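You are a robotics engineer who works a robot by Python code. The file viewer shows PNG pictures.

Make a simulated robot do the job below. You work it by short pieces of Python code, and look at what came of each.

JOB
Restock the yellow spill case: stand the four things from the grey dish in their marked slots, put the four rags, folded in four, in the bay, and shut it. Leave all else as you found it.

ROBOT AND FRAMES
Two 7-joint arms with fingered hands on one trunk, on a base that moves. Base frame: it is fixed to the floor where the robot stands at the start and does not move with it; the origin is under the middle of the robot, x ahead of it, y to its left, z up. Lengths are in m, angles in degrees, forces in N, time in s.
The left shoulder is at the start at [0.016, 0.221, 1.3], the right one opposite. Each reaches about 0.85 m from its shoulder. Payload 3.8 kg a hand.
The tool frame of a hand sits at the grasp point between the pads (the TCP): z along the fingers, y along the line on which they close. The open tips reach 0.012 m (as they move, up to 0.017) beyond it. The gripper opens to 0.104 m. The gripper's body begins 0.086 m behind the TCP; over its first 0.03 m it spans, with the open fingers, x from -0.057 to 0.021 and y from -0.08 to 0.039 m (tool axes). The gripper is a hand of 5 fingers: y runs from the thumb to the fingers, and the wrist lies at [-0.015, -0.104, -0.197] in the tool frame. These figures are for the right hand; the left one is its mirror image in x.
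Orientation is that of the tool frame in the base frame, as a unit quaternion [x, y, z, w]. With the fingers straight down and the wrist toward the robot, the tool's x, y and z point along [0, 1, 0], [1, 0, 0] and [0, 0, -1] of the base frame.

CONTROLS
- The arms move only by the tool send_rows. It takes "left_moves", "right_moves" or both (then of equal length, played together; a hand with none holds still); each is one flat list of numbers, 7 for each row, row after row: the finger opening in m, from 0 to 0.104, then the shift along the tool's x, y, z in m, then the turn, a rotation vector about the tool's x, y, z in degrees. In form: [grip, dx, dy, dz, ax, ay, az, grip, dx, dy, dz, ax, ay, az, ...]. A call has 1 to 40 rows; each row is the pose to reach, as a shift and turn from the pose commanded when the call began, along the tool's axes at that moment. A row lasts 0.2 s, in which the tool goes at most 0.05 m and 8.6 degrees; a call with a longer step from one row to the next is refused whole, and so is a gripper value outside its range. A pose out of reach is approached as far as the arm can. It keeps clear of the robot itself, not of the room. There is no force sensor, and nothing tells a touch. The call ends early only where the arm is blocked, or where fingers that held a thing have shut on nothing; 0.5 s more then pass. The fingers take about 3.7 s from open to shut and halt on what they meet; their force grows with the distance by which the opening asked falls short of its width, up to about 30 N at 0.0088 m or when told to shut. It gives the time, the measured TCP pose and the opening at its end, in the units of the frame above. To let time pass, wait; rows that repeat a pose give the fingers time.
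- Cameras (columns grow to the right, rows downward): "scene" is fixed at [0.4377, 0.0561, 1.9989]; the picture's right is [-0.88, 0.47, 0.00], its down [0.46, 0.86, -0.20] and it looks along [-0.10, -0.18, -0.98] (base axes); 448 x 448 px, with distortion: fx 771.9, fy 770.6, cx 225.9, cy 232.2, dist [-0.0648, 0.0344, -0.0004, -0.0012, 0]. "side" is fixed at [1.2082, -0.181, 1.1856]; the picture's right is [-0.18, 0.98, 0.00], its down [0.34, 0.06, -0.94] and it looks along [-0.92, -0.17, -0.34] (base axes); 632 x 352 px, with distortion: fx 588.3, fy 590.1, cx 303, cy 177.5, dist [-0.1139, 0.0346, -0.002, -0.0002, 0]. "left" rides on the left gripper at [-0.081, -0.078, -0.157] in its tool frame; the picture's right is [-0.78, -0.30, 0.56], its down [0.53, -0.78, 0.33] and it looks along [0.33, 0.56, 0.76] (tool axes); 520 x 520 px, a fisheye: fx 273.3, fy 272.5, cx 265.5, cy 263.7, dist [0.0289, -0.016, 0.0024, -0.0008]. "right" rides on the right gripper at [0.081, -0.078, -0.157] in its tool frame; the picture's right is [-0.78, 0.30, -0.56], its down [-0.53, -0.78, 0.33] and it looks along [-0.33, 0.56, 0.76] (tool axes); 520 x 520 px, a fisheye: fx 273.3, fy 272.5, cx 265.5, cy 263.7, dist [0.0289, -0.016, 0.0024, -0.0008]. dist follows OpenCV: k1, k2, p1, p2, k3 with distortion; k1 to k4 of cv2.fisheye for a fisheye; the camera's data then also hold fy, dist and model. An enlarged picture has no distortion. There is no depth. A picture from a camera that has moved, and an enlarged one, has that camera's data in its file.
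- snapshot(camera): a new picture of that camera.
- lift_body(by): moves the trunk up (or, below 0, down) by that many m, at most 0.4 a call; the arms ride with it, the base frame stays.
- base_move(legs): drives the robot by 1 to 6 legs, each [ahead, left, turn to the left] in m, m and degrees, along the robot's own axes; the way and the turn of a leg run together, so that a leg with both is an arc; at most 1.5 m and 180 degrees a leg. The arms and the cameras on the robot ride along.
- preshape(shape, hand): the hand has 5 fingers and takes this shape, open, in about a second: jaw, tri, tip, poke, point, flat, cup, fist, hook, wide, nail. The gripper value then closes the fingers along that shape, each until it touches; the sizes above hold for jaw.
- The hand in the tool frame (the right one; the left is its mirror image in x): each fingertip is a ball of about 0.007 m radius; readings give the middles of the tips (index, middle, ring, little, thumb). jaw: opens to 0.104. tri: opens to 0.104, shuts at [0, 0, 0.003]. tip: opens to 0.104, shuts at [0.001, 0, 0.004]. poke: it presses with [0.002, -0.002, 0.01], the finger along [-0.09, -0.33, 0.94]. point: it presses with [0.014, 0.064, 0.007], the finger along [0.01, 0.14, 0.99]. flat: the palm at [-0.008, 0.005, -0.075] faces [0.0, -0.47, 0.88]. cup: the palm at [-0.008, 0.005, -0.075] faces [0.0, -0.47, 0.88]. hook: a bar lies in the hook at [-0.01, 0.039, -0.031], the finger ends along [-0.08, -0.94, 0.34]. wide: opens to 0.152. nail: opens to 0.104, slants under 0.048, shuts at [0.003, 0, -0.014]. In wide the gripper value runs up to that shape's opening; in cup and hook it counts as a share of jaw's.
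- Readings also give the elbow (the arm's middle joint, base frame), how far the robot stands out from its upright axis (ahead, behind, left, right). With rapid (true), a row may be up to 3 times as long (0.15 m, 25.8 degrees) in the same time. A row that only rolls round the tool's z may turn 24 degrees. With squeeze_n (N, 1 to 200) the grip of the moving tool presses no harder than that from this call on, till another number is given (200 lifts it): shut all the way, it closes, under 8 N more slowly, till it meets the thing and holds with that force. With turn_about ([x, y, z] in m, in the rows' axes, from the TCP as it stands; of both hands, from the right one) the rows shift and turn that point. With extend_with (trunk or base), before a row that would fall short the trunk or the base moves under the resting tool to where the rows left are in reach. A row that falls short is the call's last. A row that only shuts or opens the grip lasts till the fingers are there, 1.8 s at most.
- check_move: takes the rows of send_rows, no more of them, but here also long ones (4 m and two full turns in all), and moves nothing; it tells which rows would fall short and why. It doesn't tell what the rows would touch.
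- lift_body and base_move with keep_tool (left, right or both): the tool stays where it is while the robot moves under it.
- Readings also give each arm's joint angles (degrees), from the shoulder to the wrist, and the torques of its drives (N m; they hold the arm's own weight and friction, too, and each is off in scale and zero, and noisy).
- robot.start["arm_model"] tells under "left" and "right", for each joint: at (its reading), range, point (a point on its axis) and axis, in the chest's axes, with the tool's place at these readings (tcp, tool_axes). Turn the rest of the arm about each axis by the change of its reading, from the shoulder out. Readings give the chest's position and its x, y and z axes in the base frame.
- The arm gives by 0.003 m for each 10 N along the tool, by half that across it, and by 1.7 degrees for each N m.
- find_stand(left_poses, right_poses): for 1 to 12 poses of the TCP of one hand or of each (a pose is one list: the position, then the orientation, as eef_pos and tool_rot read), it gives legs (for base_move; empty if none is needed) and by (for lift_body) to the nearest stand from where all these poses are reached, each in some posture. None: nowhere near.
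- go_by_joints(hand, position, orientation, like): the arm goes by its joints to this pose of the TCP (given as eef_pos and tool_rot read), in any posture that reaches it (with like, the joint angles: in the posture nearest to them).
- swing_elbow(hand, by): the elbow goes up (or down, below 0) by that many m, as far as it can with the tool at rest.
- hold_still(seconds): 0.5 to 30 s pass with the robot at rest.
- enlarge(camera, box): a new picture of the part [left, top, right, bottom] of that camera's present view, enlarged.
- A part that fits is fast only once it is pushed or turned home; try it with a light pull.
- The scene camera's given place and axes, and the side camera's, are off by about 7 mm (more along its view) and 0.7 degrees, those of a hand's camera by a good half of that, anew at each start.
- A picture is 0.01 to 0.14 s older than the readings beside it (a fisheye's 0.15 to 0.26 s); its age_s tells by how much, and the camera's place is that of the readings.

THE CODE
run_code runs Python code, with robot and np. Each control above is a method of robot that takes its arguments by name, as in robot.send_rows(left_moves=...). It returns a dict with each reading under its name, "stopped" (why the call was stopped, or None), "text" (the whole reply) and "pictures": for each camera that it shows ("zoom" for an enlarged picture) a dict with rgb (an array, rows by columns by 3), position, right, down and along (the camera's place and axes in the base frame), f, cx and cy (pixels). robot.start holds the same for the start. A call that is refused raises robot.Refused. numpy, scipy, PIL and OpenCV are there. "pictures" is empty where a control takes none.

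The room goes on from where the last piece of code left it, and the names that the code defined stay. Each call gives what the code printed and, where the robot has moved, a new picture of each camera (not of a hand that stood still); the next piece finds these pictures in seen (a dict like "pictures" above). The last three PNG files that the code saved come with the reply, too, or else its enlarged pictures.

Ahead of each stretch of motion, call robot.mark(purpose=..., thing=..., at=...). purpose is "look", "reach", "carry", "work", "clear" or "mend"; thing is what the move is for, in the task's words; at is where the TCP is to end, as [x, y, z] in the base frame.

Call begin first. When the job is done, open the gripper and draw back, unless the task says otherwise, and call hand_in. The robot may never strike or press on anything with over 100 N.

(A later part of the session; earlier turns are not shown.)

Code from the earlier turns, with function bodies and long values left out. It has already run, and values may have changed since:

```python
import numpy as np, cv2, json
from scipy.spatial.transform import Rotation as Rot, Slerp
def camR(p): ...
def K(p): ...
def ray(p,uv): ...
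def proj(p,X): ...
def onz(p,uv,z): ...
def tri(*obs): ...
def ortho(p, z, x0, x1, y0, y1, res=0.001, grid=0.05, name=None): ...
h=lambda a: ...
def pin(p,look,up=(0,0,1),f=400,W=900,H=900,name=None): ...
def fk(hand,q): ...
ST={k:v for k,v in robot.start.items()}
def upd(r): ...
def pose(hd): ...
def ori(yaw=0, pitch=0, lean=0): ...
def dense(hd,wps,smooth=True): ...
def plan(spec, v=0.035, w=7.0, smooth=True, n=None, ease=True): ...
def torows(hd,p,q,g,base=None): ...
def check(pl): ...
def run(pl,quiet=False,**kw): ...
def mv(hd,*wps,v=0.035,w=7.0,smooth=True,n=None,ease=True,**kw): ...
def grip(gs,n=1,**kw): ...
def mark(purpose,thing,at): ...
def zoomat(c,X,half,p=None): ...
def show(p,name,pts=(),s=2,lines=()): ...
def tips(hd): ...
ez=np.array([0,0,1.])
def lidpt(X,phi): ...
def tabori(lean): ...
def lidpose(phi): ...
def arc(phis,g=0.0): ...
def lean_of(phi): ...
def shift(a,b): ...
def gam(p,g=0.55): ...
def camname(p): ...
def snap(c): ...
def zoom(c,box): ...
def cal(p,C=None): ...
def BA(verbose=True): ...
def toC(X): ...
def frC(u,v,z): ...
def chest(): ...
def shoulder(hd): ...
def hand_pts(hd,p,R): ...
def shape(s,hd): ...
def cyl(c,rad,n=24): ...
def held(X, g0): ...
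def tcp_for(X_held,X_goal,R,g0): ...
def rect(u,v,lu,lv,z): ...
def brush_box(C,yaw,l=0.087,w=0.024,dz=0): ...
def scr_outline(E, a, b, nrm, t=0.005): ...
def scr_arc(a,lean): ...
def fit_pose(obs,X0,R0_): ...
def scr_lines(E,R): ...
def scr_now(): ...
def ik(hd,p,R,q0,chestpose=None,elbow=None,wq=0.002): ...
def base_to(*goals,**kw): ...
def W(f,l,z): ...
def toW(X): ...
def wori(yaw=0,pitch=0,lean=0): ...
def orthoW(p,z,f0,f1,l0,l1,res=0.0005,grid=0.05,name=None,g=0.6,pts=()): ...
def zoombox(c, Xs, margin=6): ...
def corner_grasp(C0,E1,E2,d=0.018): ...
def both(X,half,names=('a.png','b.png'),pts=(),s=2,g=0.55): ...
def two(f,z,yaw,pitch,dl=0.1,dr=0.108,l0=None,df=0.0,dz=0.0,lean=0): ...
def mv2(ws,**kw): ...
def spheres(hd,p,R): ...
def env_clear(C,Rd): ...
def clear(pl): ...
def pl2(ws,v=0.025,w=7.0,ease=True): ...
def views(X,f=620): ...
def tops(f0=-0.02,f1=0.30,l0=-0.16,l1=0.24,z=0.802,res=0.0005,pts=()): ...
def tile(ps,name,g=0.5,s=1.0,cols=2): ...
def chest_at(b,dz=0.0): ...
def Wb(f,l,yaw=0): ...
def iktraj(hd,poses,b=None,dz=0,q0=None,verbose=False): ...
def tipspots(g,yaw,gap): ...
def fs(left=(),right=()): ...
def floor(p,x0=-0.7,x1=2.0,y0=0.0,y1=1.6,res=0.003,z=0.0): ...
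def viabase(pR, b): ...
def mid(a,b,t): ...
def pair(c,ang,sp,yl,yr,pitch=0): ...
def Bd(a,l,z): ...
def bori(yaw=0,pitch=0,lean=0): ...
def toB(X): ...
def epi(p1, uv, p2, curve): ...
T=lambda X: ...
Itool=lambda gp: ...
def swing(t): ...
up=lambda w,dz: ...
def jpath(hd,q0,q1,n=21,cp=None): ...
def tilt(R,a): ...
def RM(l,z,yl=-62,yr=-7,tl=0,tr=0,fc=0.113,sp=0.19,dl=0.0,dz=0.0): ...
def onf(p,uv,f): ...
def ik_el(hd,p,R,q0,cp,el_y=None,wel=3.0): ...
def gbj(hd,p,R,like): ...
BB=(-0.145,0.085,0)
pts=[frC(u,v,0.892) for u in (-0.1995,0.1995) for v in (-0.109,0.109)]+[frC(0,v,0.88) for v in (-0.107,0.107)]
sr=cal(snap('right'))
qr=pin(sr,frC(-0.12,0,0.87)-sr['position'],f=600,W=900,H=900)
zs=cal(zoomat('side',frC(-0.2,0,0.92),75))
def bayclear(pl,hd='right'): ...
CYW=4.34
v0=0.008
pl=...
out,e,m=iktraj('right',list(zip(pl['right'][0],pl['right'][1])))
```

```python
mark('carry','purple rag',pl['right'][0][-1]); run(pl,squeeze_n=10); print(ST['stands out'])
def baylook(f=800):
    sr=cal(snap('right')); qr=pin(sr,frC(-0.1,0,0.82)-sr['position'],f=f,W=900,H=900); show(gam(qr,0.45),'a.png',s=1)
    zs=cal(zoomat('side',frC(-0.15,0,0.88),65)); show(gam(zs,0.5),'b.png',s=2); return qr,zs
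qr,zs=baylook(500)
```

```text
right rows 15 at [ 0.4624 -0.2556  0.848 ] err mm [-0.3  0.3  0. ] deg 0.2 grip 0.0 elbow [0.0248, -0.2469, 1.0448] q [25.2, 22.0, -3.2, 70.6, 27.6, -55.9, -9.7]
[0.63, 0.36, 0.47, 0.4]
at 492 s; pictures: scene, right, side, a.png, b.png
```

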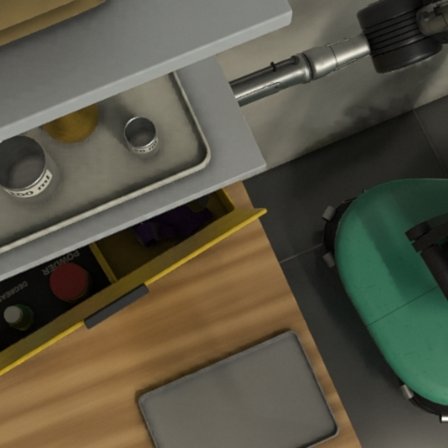

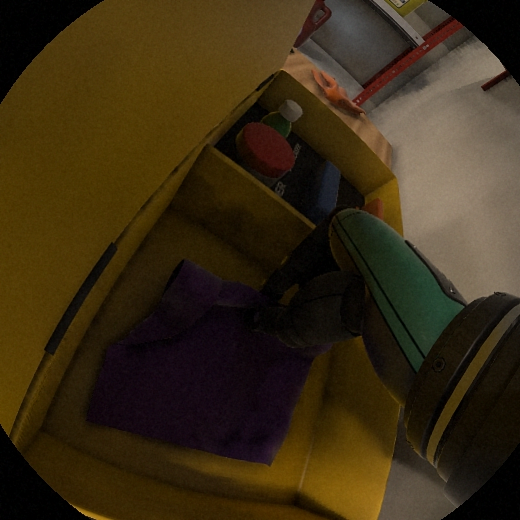

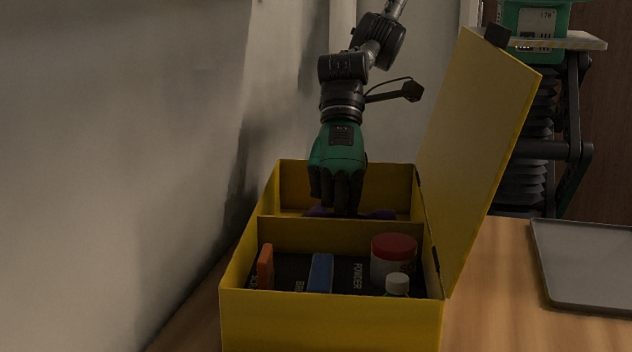

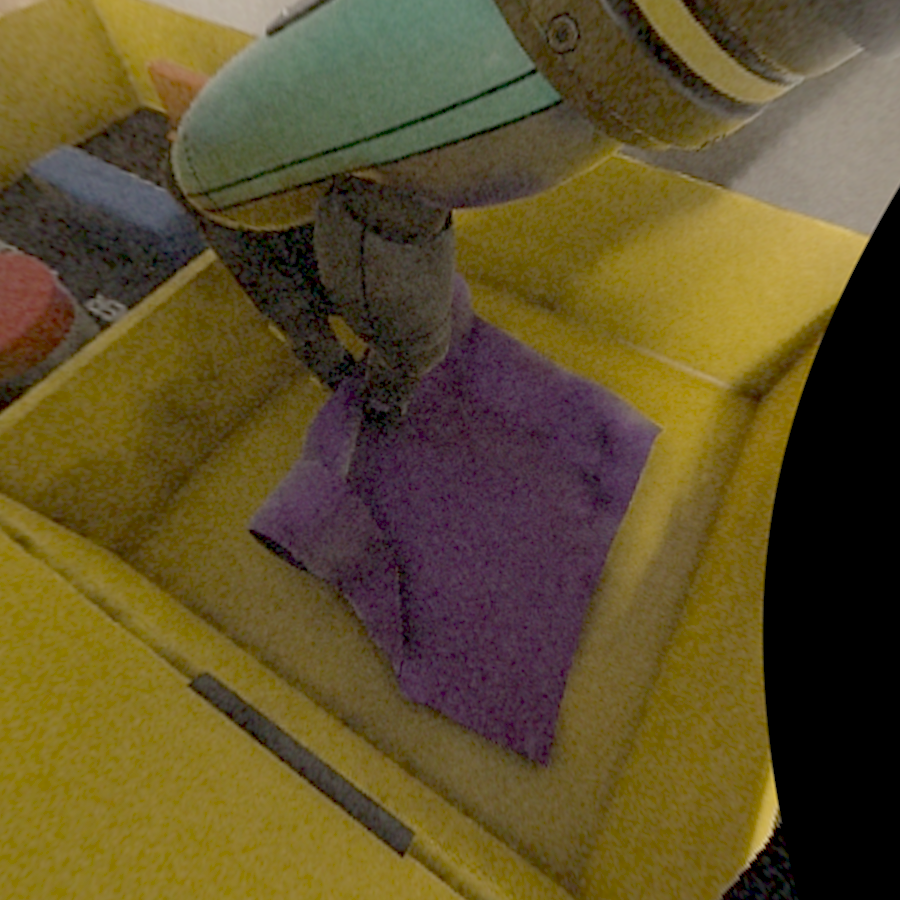

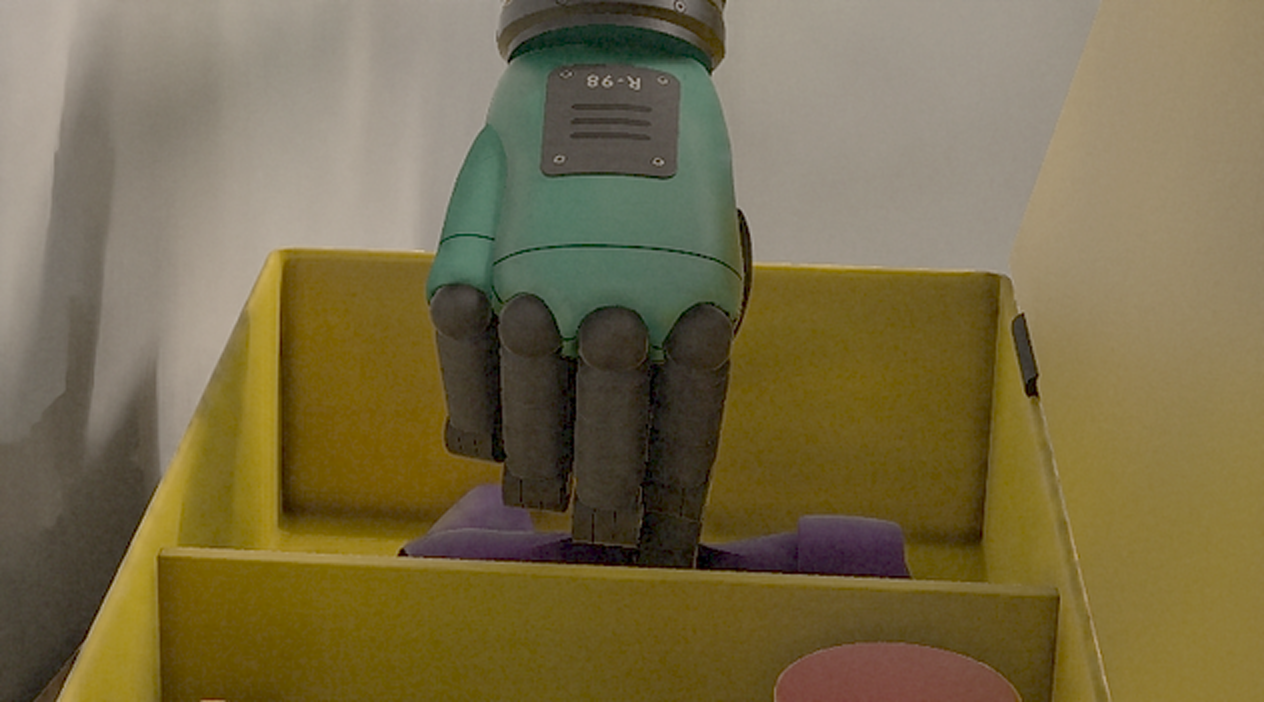

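```python
pl=plan({'right':[(frC(-0.06,v0,0.838),ori(CYW,2),0.014),(frC(-0.056,v0,0.846),ori(CYW,2),0.028),(frC(-0.062,v0,0.885),ori(CYW,5),0.034),(frC(-0.11,v0-0.005,0.96),ori(CYW,14),0.034)]},v=[0.01,0.01,0.02,0.03])
r=check(pl); bayclear(pl)
mark('clear','purple rag',pl['right'][0][-1]); run(pl)
qr,zs=baylook(800); zr=cal(zoomat('right',frC(-0.1,0.01,0.81),80)); show(gam(zr,0.45),'c.png',s=2)
```

```text
every row is in reach
right fingertips at the last pose, as now bent (base frame): [[0.426, -0.263, 0.956], [0.404, -0.273, 1.017], [0.401, -0.291, 1.023], [0.399, -0.303, 1.027], [0.411, -0.265, 0.953]]
{'lid': 0.019, 'shelf': 0.069, 'wall': 0.058, 'near': 0.069, 'div': 0.01, 'sides': 0.057}
right rows 10 at [ 0.4194 -0.2641  0.9601] err mm [0.2 0.1 0.1] deg 0.4 grip 0.0326 elbow [-0.0441, -0.2761, 1.03] q [9.8, 27.0, 6.8, 101.6, 31.2, -60.4, -4.3]
at 495 s; pictures: scene, right, side, a.png, b.png, c.png
```

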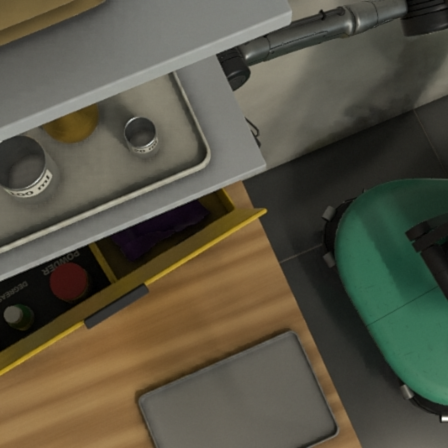

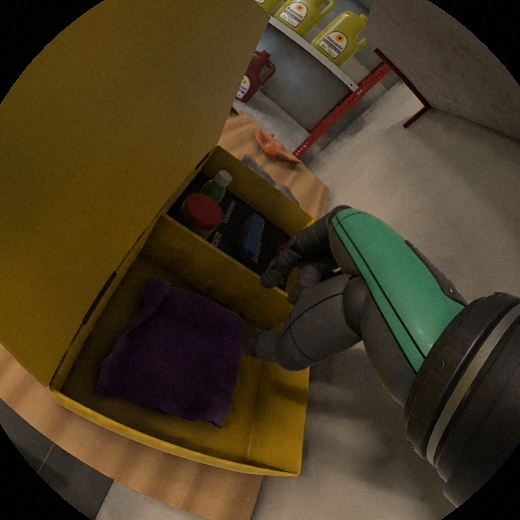

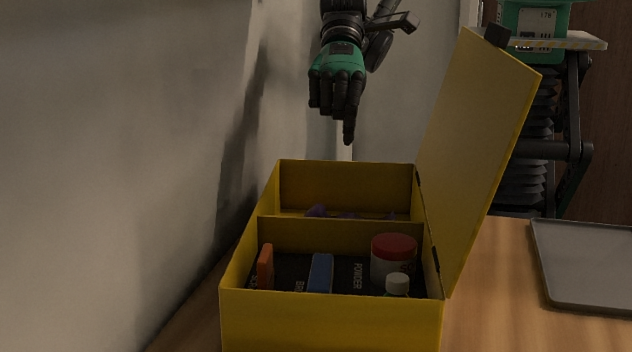

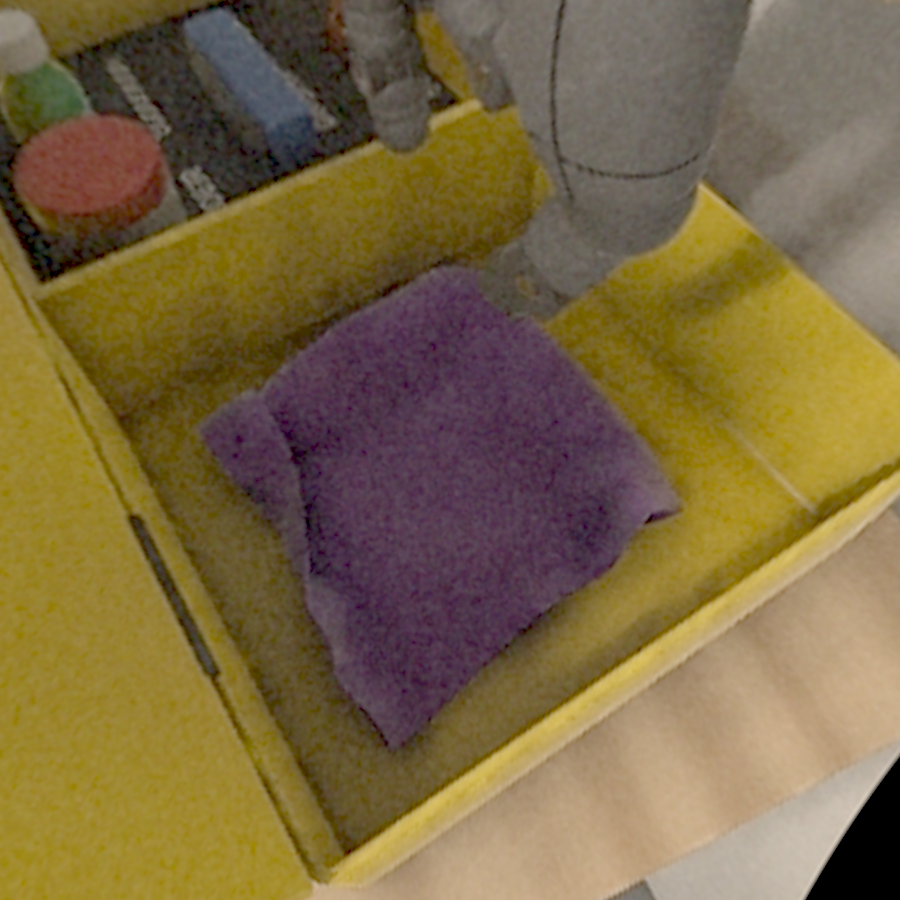

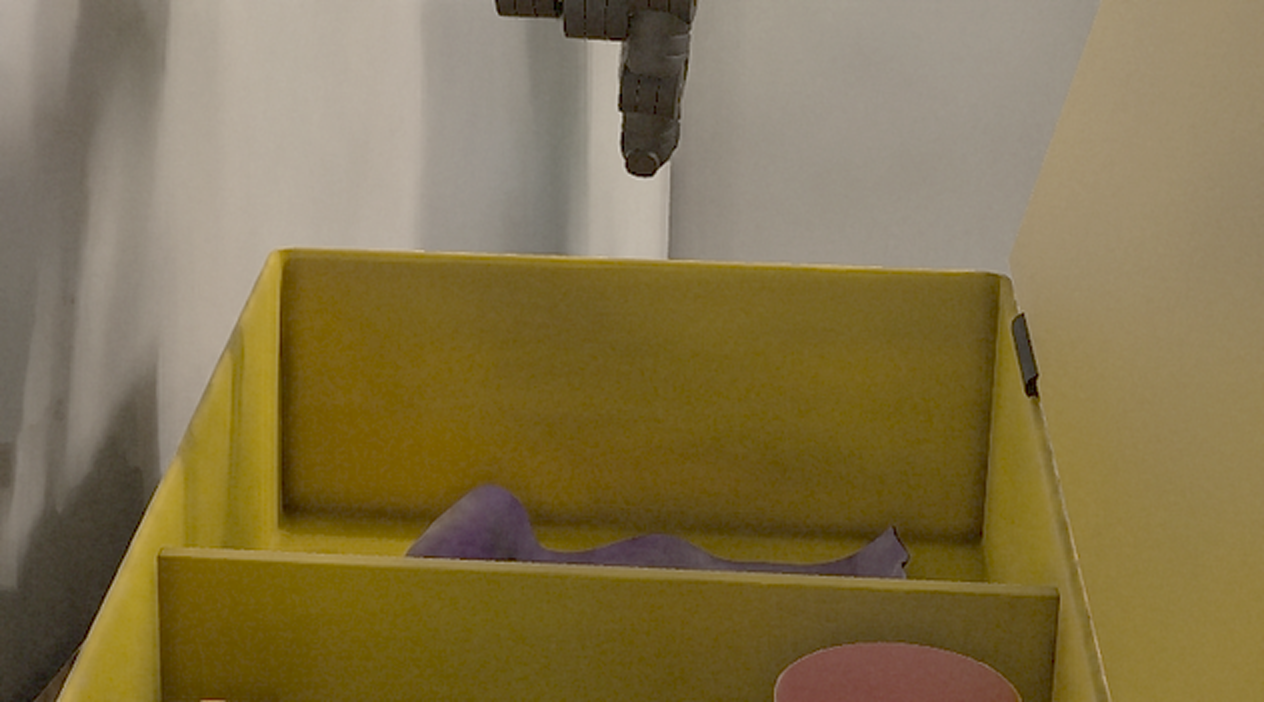

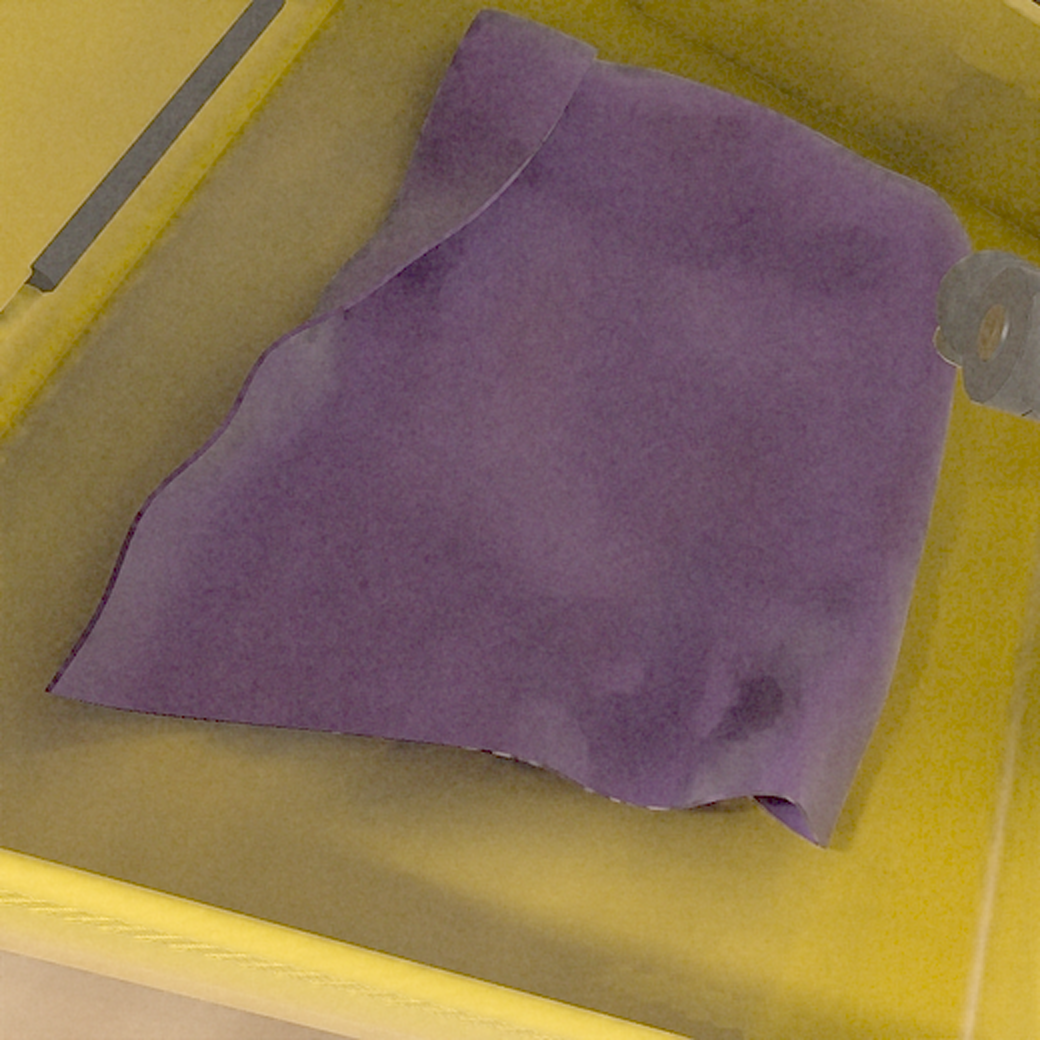

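```python
S1=Wb(-0.38,0.26,-20); print(S1)
# clearance of both hands along the drive
def driveclear(goals,n=12):
    x,y,th=ST['robot x, y, heading']; b0=np.array([x,y,th]); out={}
    loc={hd:(Rot.from_euler('z',-th,degrees=True).apply(pose(hd)[0]-[x,y,0]),Rot.from_euler('z',-th,degrees=True)*pose(hd)[1]) for hd in ('left','right')}
    for g in goals:
        dth=np.radians(g[2]-b0[2]); ch=np.array(g[:2])-b0[:2]
        for t in np.linspace(0,1,n):
            if abs(dth)<1e-3: d=ch*t
            else:
                a=dth*(t-1)/2; d=np.array([[np.cos(a),-np.sin(a)],[np.sin(a),np.cos(a)]])@ch*np.sin(dth*t/2)/np.sin(dth/2)
            Rz=Rot.from_euler('z',b0[2]+np.degrees(dth)*t,degrees=True); o=np.r_[b0[:2]+d,0]
            for hd,(p,R) in loc.items():
                for k,v in env_clear(*spheres(hd,o+Rz.apply(p),Rz*R)).items(): out[hd[0]+k]=round(float(min(out.get(hd[0]+k,9),v)),3)
            for nm,X in (('leg',(0.33,0.175)),('corner',(0.309,0.245))): out[nm]=round(float(min(out.get(nm,9),np.linalg.norm(o[:2]-X))),3)
        b0=np.array(g,float)
    print(out); return out
o=driveclear([(0.33,0.58,-90),S1])
if min(o.values())>0.03:
    mark('reach','teal rag',W(0.12,0.27,1.05)); r=base_to((0.33,0.58,-90),S1); print(r['stopped'])
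    print(toW(pose('left')[0]),toW(pose('right')[0]))
```

```text
(1.1643015310048002, 0.5631917977293598, -114.2)
{'llid': 0.1, 'lshelf': 0.148, 'lwall': 0.434, 'lcase': 0.258, 'rlid': 0.054, 'rshelf': 0.069, 'rwall': 0.059, 'rcase': 0.056, 'leg': 0.404, 'corner': 0.331}
base [1.1732, 0.5391, -115.4] R [0.618, 0.1926, 0.9593] L [1.094, 0.0217, 1.0498]
None
[0.1652 0.2295 1.0498] [ 0.0296 -0.2577  0.9593]
at 505 s; pictures: scene, right, left, side
```

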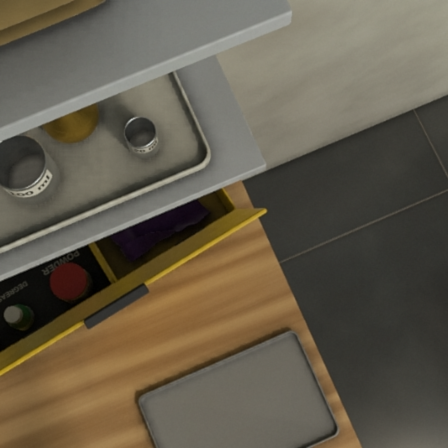

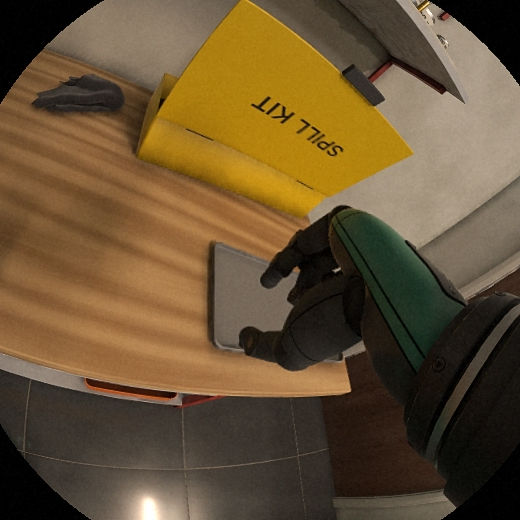

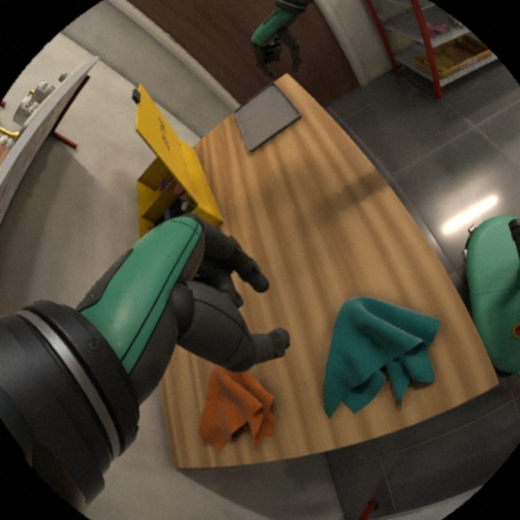

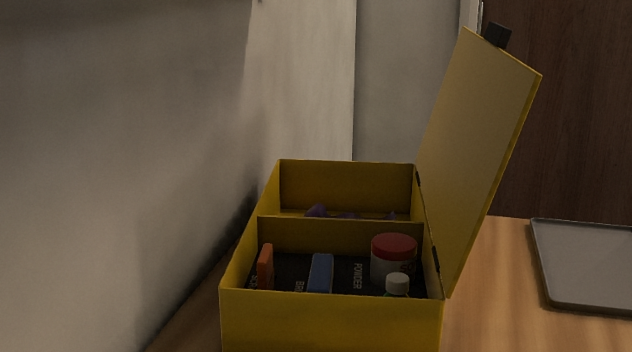

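```python
sl=cal(snap('left')); print(toW(sl['position']))
z1=cal(zoomat('left',W(0.16,0.27,0.81),70)); show(gam(z1,0.55),'a.png',s=2)
z2=cal(zoomat('left',W(0.16,0.32,0.81),45)); show(gam(z2,0.5),'b.png',s=2)
orthoW(z1,0.808,0.03,0.30,0.14,0.39,res=0.0003,grid=0.02,name='c.png')
T_z1,T_z2,T_sl=z1,z2,sl
```

```text
[0.0781 0.3058 1.2119]
at 505 s; pictures: a.png, b.png, c.png
```

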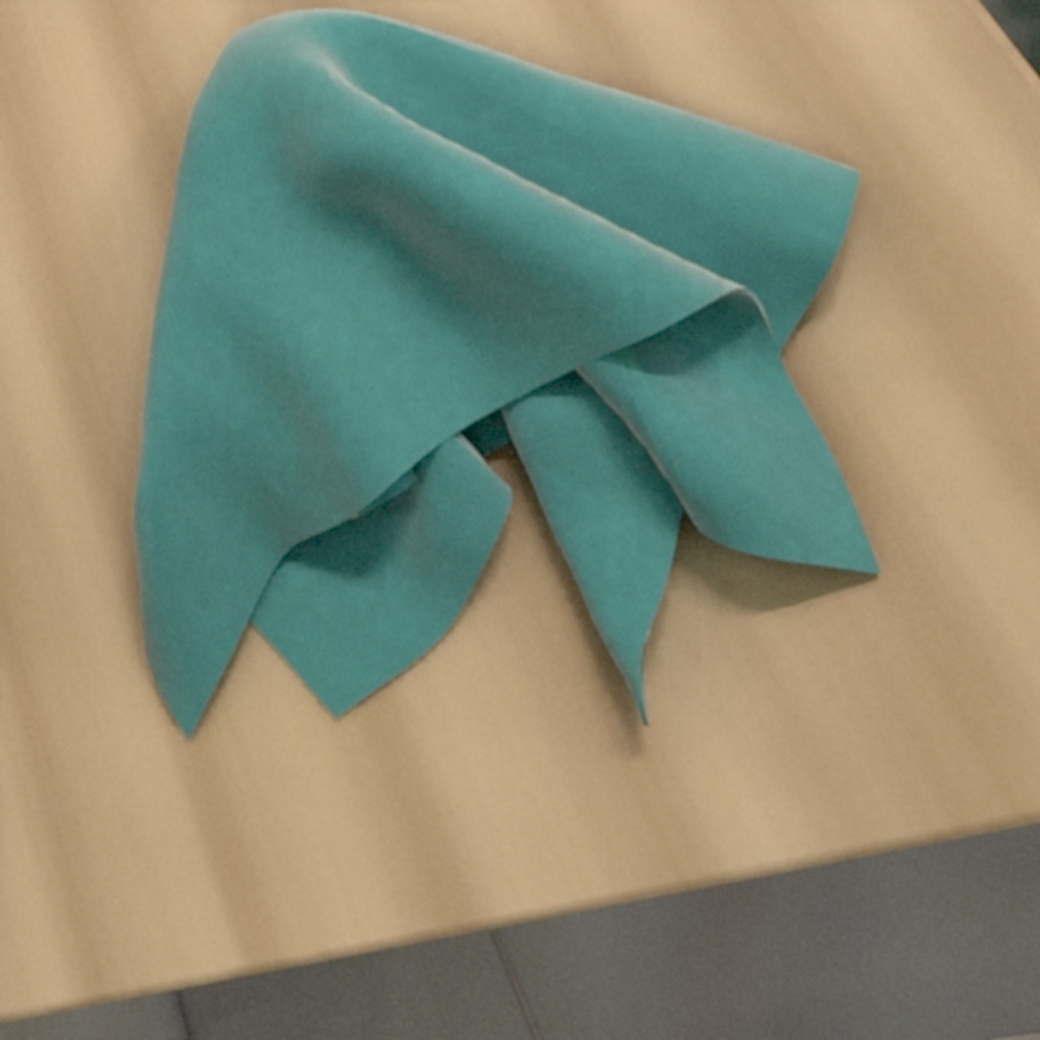

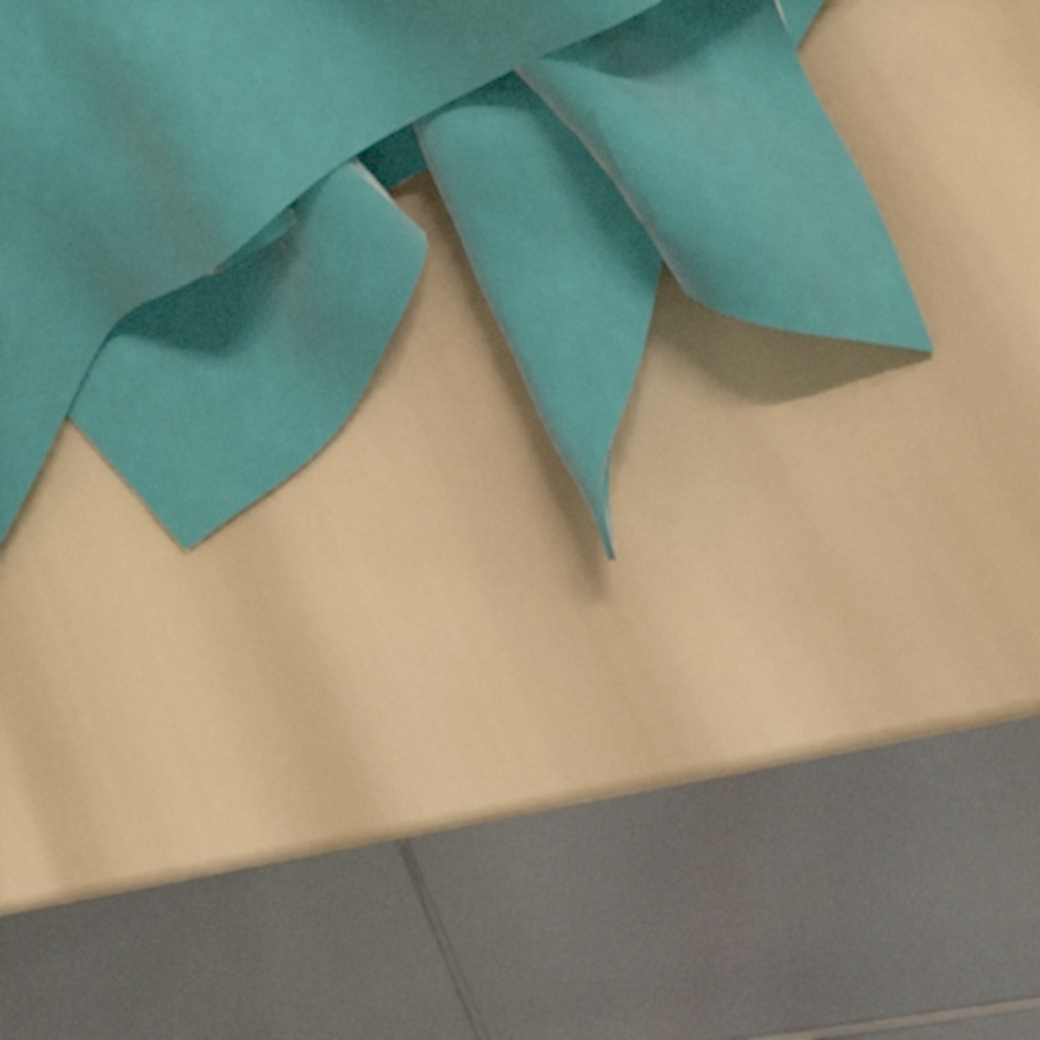

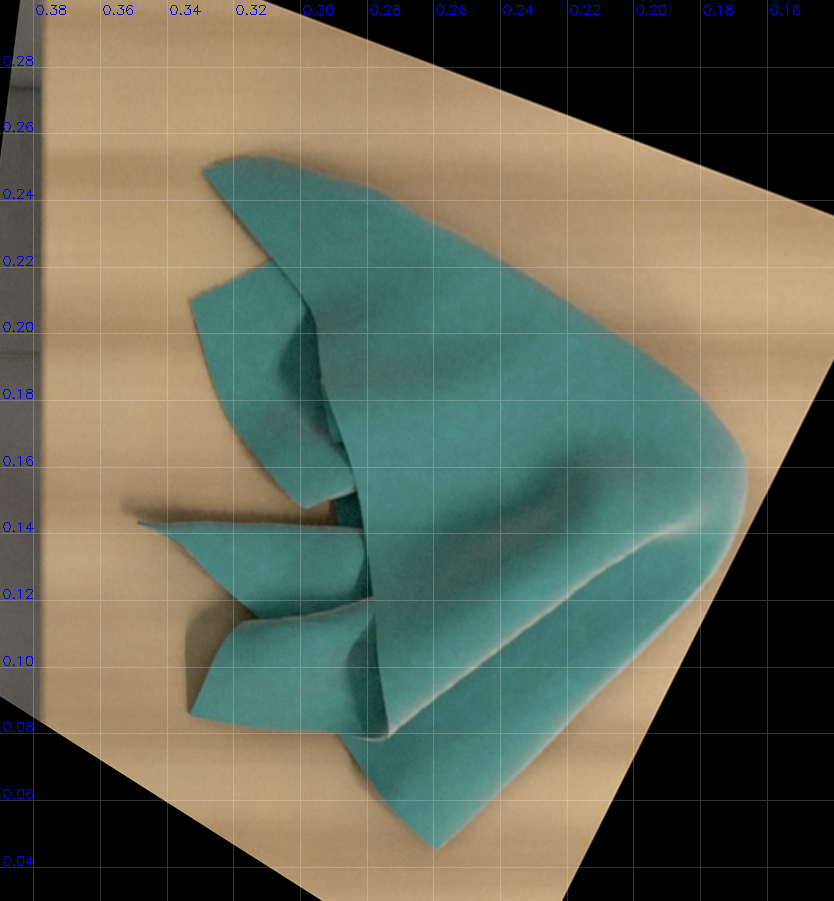

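```python
pl=plan({'right':[(W(0.03,0.05,0.93),wori(15,8),0.032),(W(0.07,0.27,0.89),wori(42,0),0.032),(W(0.085,0.305,0.87),wori(45,0),0.032)]},v=0.045,w=8)
r=check(pl); c=clear(pl)
if 'every row' in r['text'] and c['hands']>0.015:
    mark('reach','teal rag',pl['right'][0][-1]); run(pl)
    z3=cal(zoomat('right',W(0.11,0.315,0.81),55)); show(gam(z3,0.55),'a.png',s=2)
    z4=cal(zoomat('right',W(0.22,0.315,0.81),45)); show(gam(z4,0.55),'b.png',s=2)
```

```text
every row is in reach
right fingertips at the last pose, as now bent (base frame): [[1.191, 0.078, 0.867], [1.167, 0.094, 0.918], [1.152, 0.086, 0.927], [1.143, 0.079, 0.933], [1.16, 0.115, 0.867]]
clear {'lid': 0.233, 'shelf': 0.32, 'wall': 0.497, 'case': 0.298, 'hands': 0.065}
right rows 14 at [1.1761 0.0969 0.8702] err mm [1.  0.8 0.2] deg 0.1 grip 0.0317 elbow [0.9229, 0.4451, 1.0462] q [34.6, -2.0, -59.8, 79.9, 31.7, -61.8, -7.2]
at 508 s; pictures: scene, right, side, a.png, b.png
```

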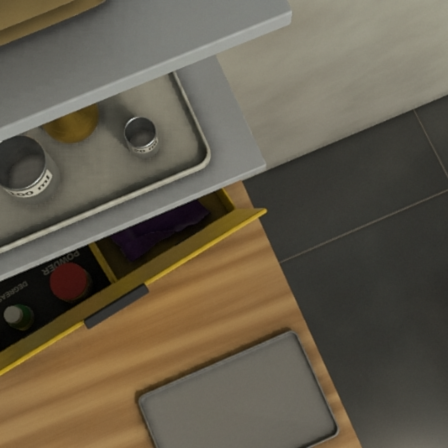

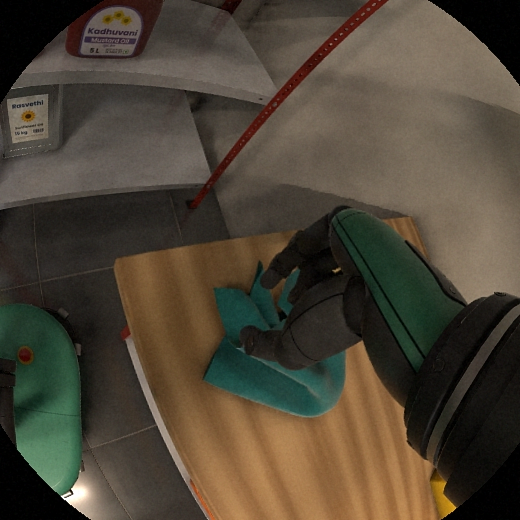

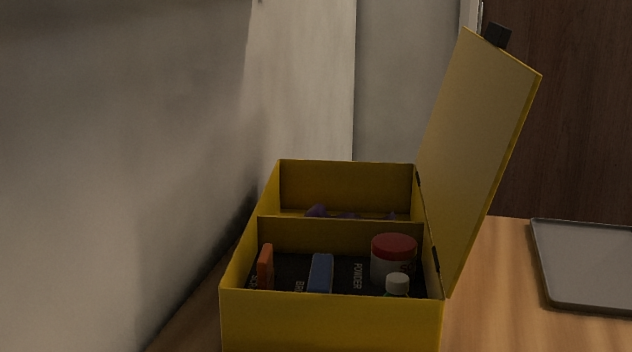

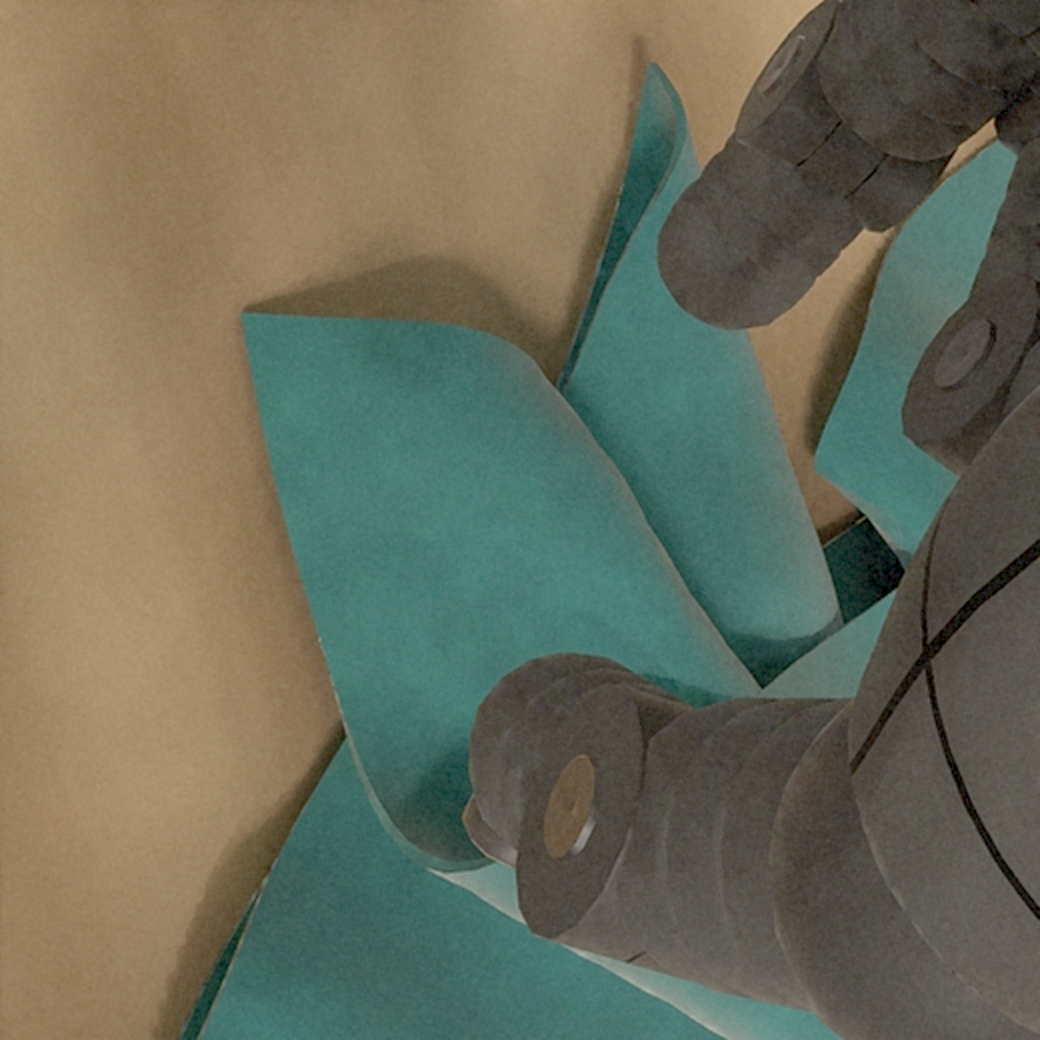

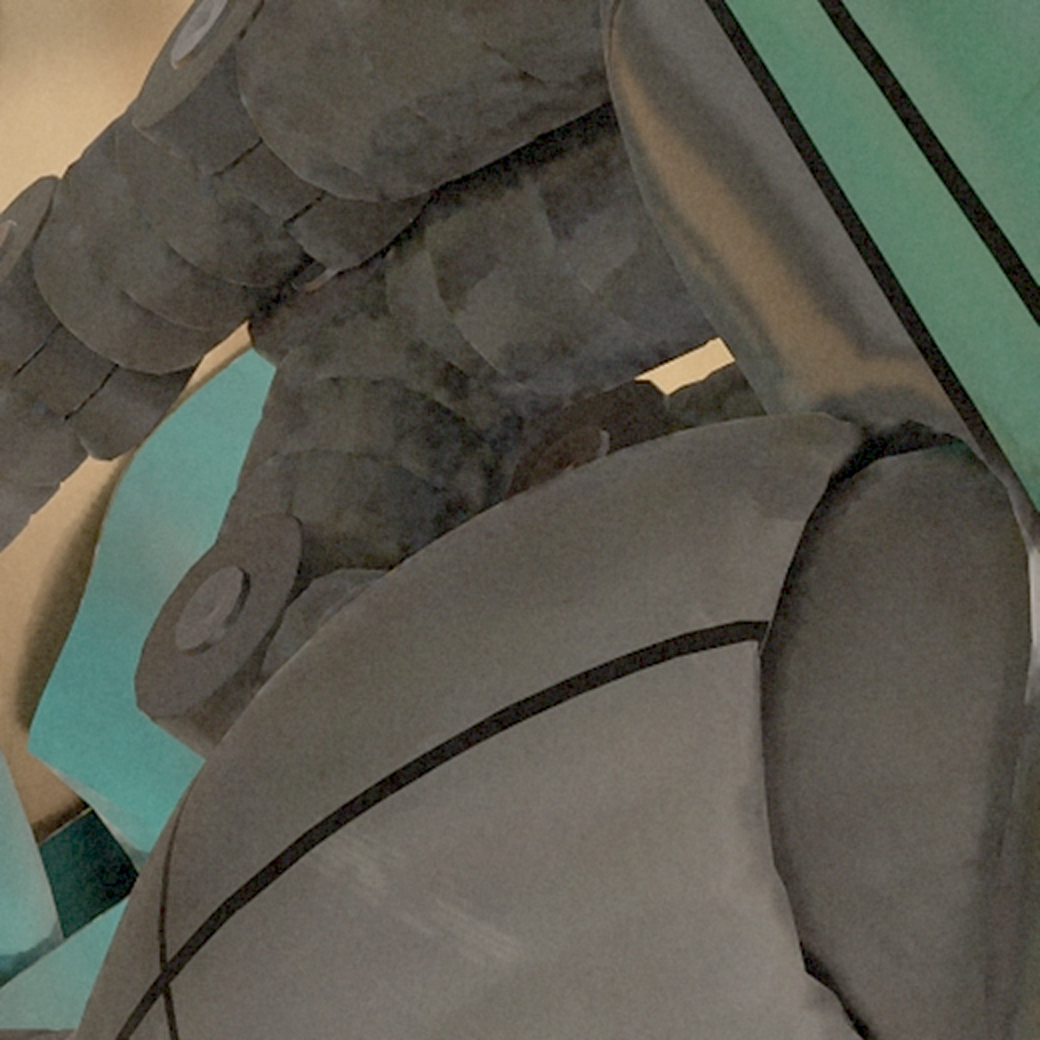

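```python
print(toW(z3['position']))
for n,a,b in [('B',(931,352),(243,312)),('C',(613,558),(652,63)),('D fold',(428,240),(817,468))]:
    X,res=tri((T_z2,h(a)),(z3,h(b))); print(n,toW(X),res)
cBC=[(243,312),(350,317),(450,325),(505,340),(545,375)]
for a in [(880,345),(820,335),(760,325),(715,310),(690,292)]:
    X,res=epi(T_z2,a,z3,cBC); print('BC',toW(X),res)
cAB=[(243,312),(275,470),(320,640),(345,735),(385,825),(430,865)]
for a in [(905,280),(870,190),(835,110),(800,50)]:
    X,res=epi(T_z2,a,z3,cAB); print('AB',toW(X),res)
print('B on table',toW(onz(z3,h((243,312)),0.803)),toW(onz(T_z2,h((931,352)),0.803)))
```

```text
[-0.03    0.3037  1.028 ]
B [0.0855 0.3353 0.8078] [0.002 0.002]
C [0.1417 0.3503 0.8137] [0.002 0.002]
D fold [0.1472 0.3009 0.8095] [0.0018 0.0018]
BC [0.0911 0.3297 0.8267] [0. 0.]
BC [0.0976 0.3265 0.8284] [0. 0.]
BC [0.1048 0.3234 0.8239] [0. 0.]
BC [0.11   0.3207 0.8187] [0.0006 0.0006]
BC [0.1121 0.3193 0.8159] [0.0023 0.0023]
AB [0.0837 0.3237 0.8074] [0.0001 0.0001]
AB [0.0812 0.3108 0.8101] [0. 0.]
AB [0.0795 0.299  0.812 ] [0. 0.]
AB [0.0793 0.2895 0.8129] [0.0001 0.0001]
B on table [0.0877 0.338  0.803 ] [0.0859 0.3337 0.803 ]
at 508 s; pictures: none, as the robot has not moved
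```

```python
gB=W(0.0983,0.3228,0.8135); gap=0.025
pl=plan({'right':[(gB+ez*0.025,wori(45),gap),(gB,wori(45),gap)]},v=[0.02,0.01])
r=check(pl); c=clear(pl)
if 'every row' in r['text']:
    mark('reach','teal rag',gB); run(pl)
    zr=cal(zoomat('right',gB,35)); show(gam(zr,0.55),'a.png',s=2)
    zl=cal(zoomat('left',gB,30)); show(gam(zl,0.55),'b.png',s=2)
```

```text
every row is in reach
right fingertips at the last pose, as now bent (base frame): [[1.207, 0.064, 0.81], [1.183, 0.079, 0.861], [1.168, 0.07, 0.87], [1.159, 0.064, 0.876], [1.176, 0.099, 0.811]]
clear {'lid': 0.387, 'shelf': 0.32, 'wall': 0.484, 'case': 0.439, 'hands': 0.06}
right rows 6 at [1.1919 0.0805 0.8131] err mm [-0.  -1.1 -0.4] deg 0.3 grip 0.0265 elbow [0.9219, 0.4119, 1.072] q [43.9, -4.0, -75.2, 64.3, 40.9, -45.9, -1.8]
at 509 s; pictures: scene, right, side, a.png, b.png
```

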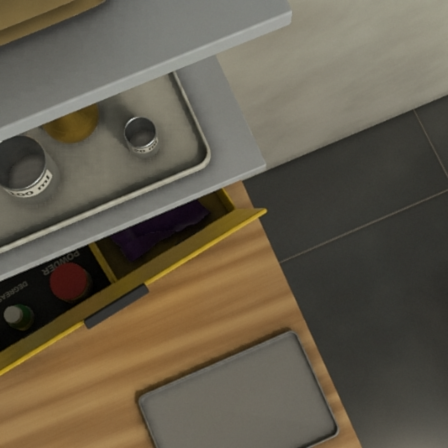

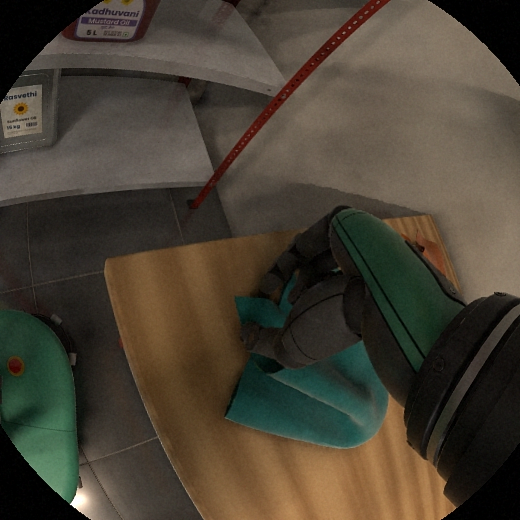

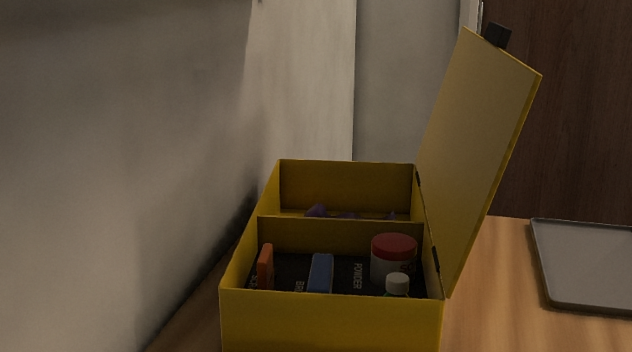

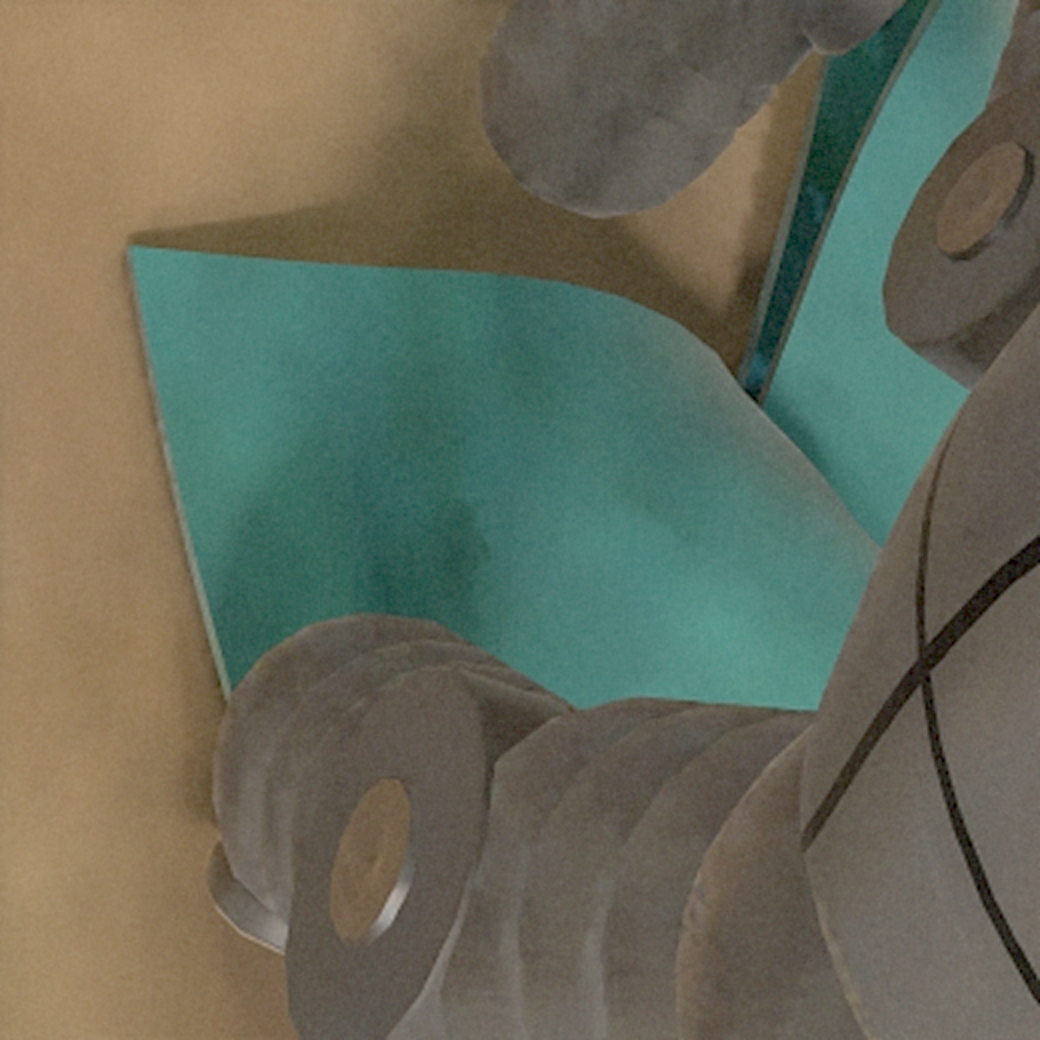

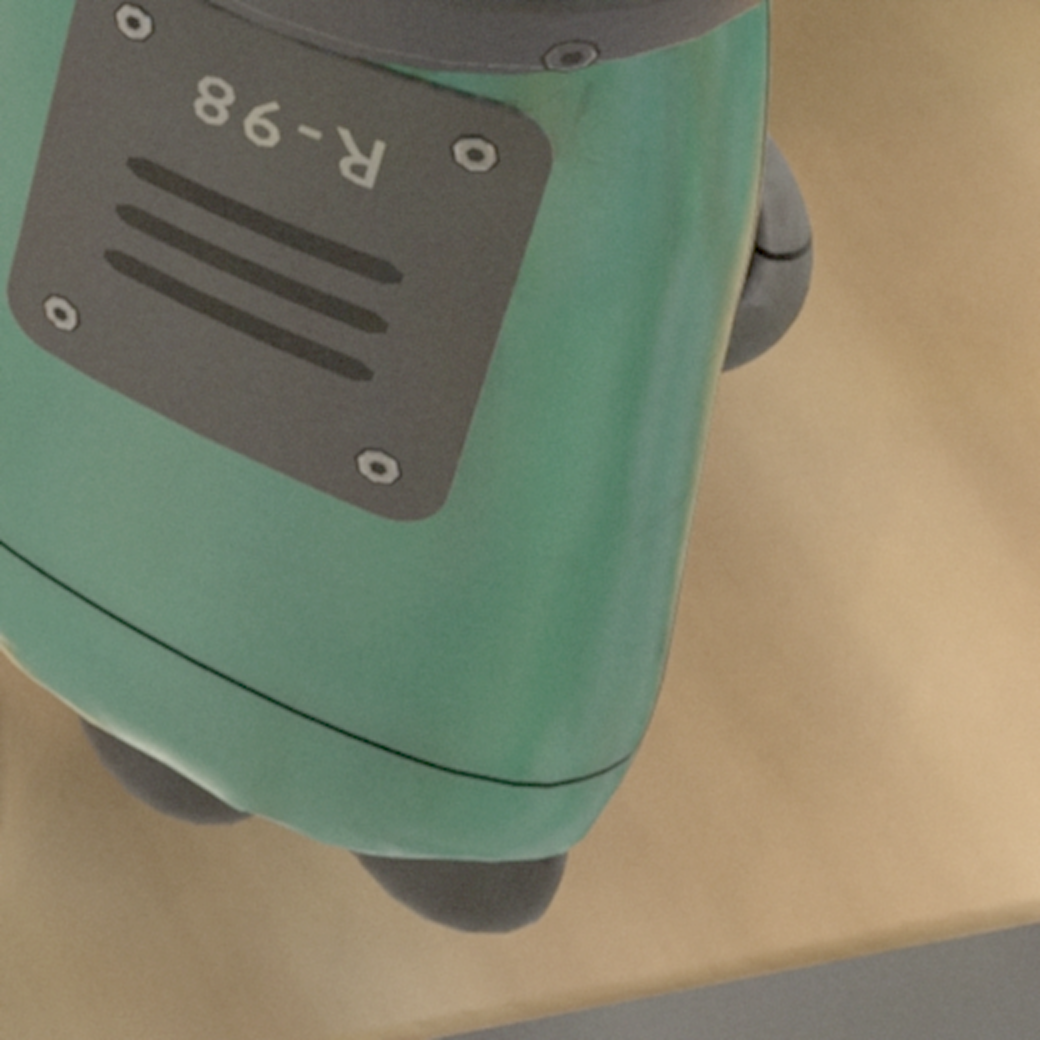

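```python
grip({'right':0.0},squeeze_n=6)
zr=cal(zoomat('right',gB,35)); show(gam(zr,0.55),'a.png',s=2)
```

```text
{'right': 0.0}
at 512 s; pictures: scene, right, side, a.png
```

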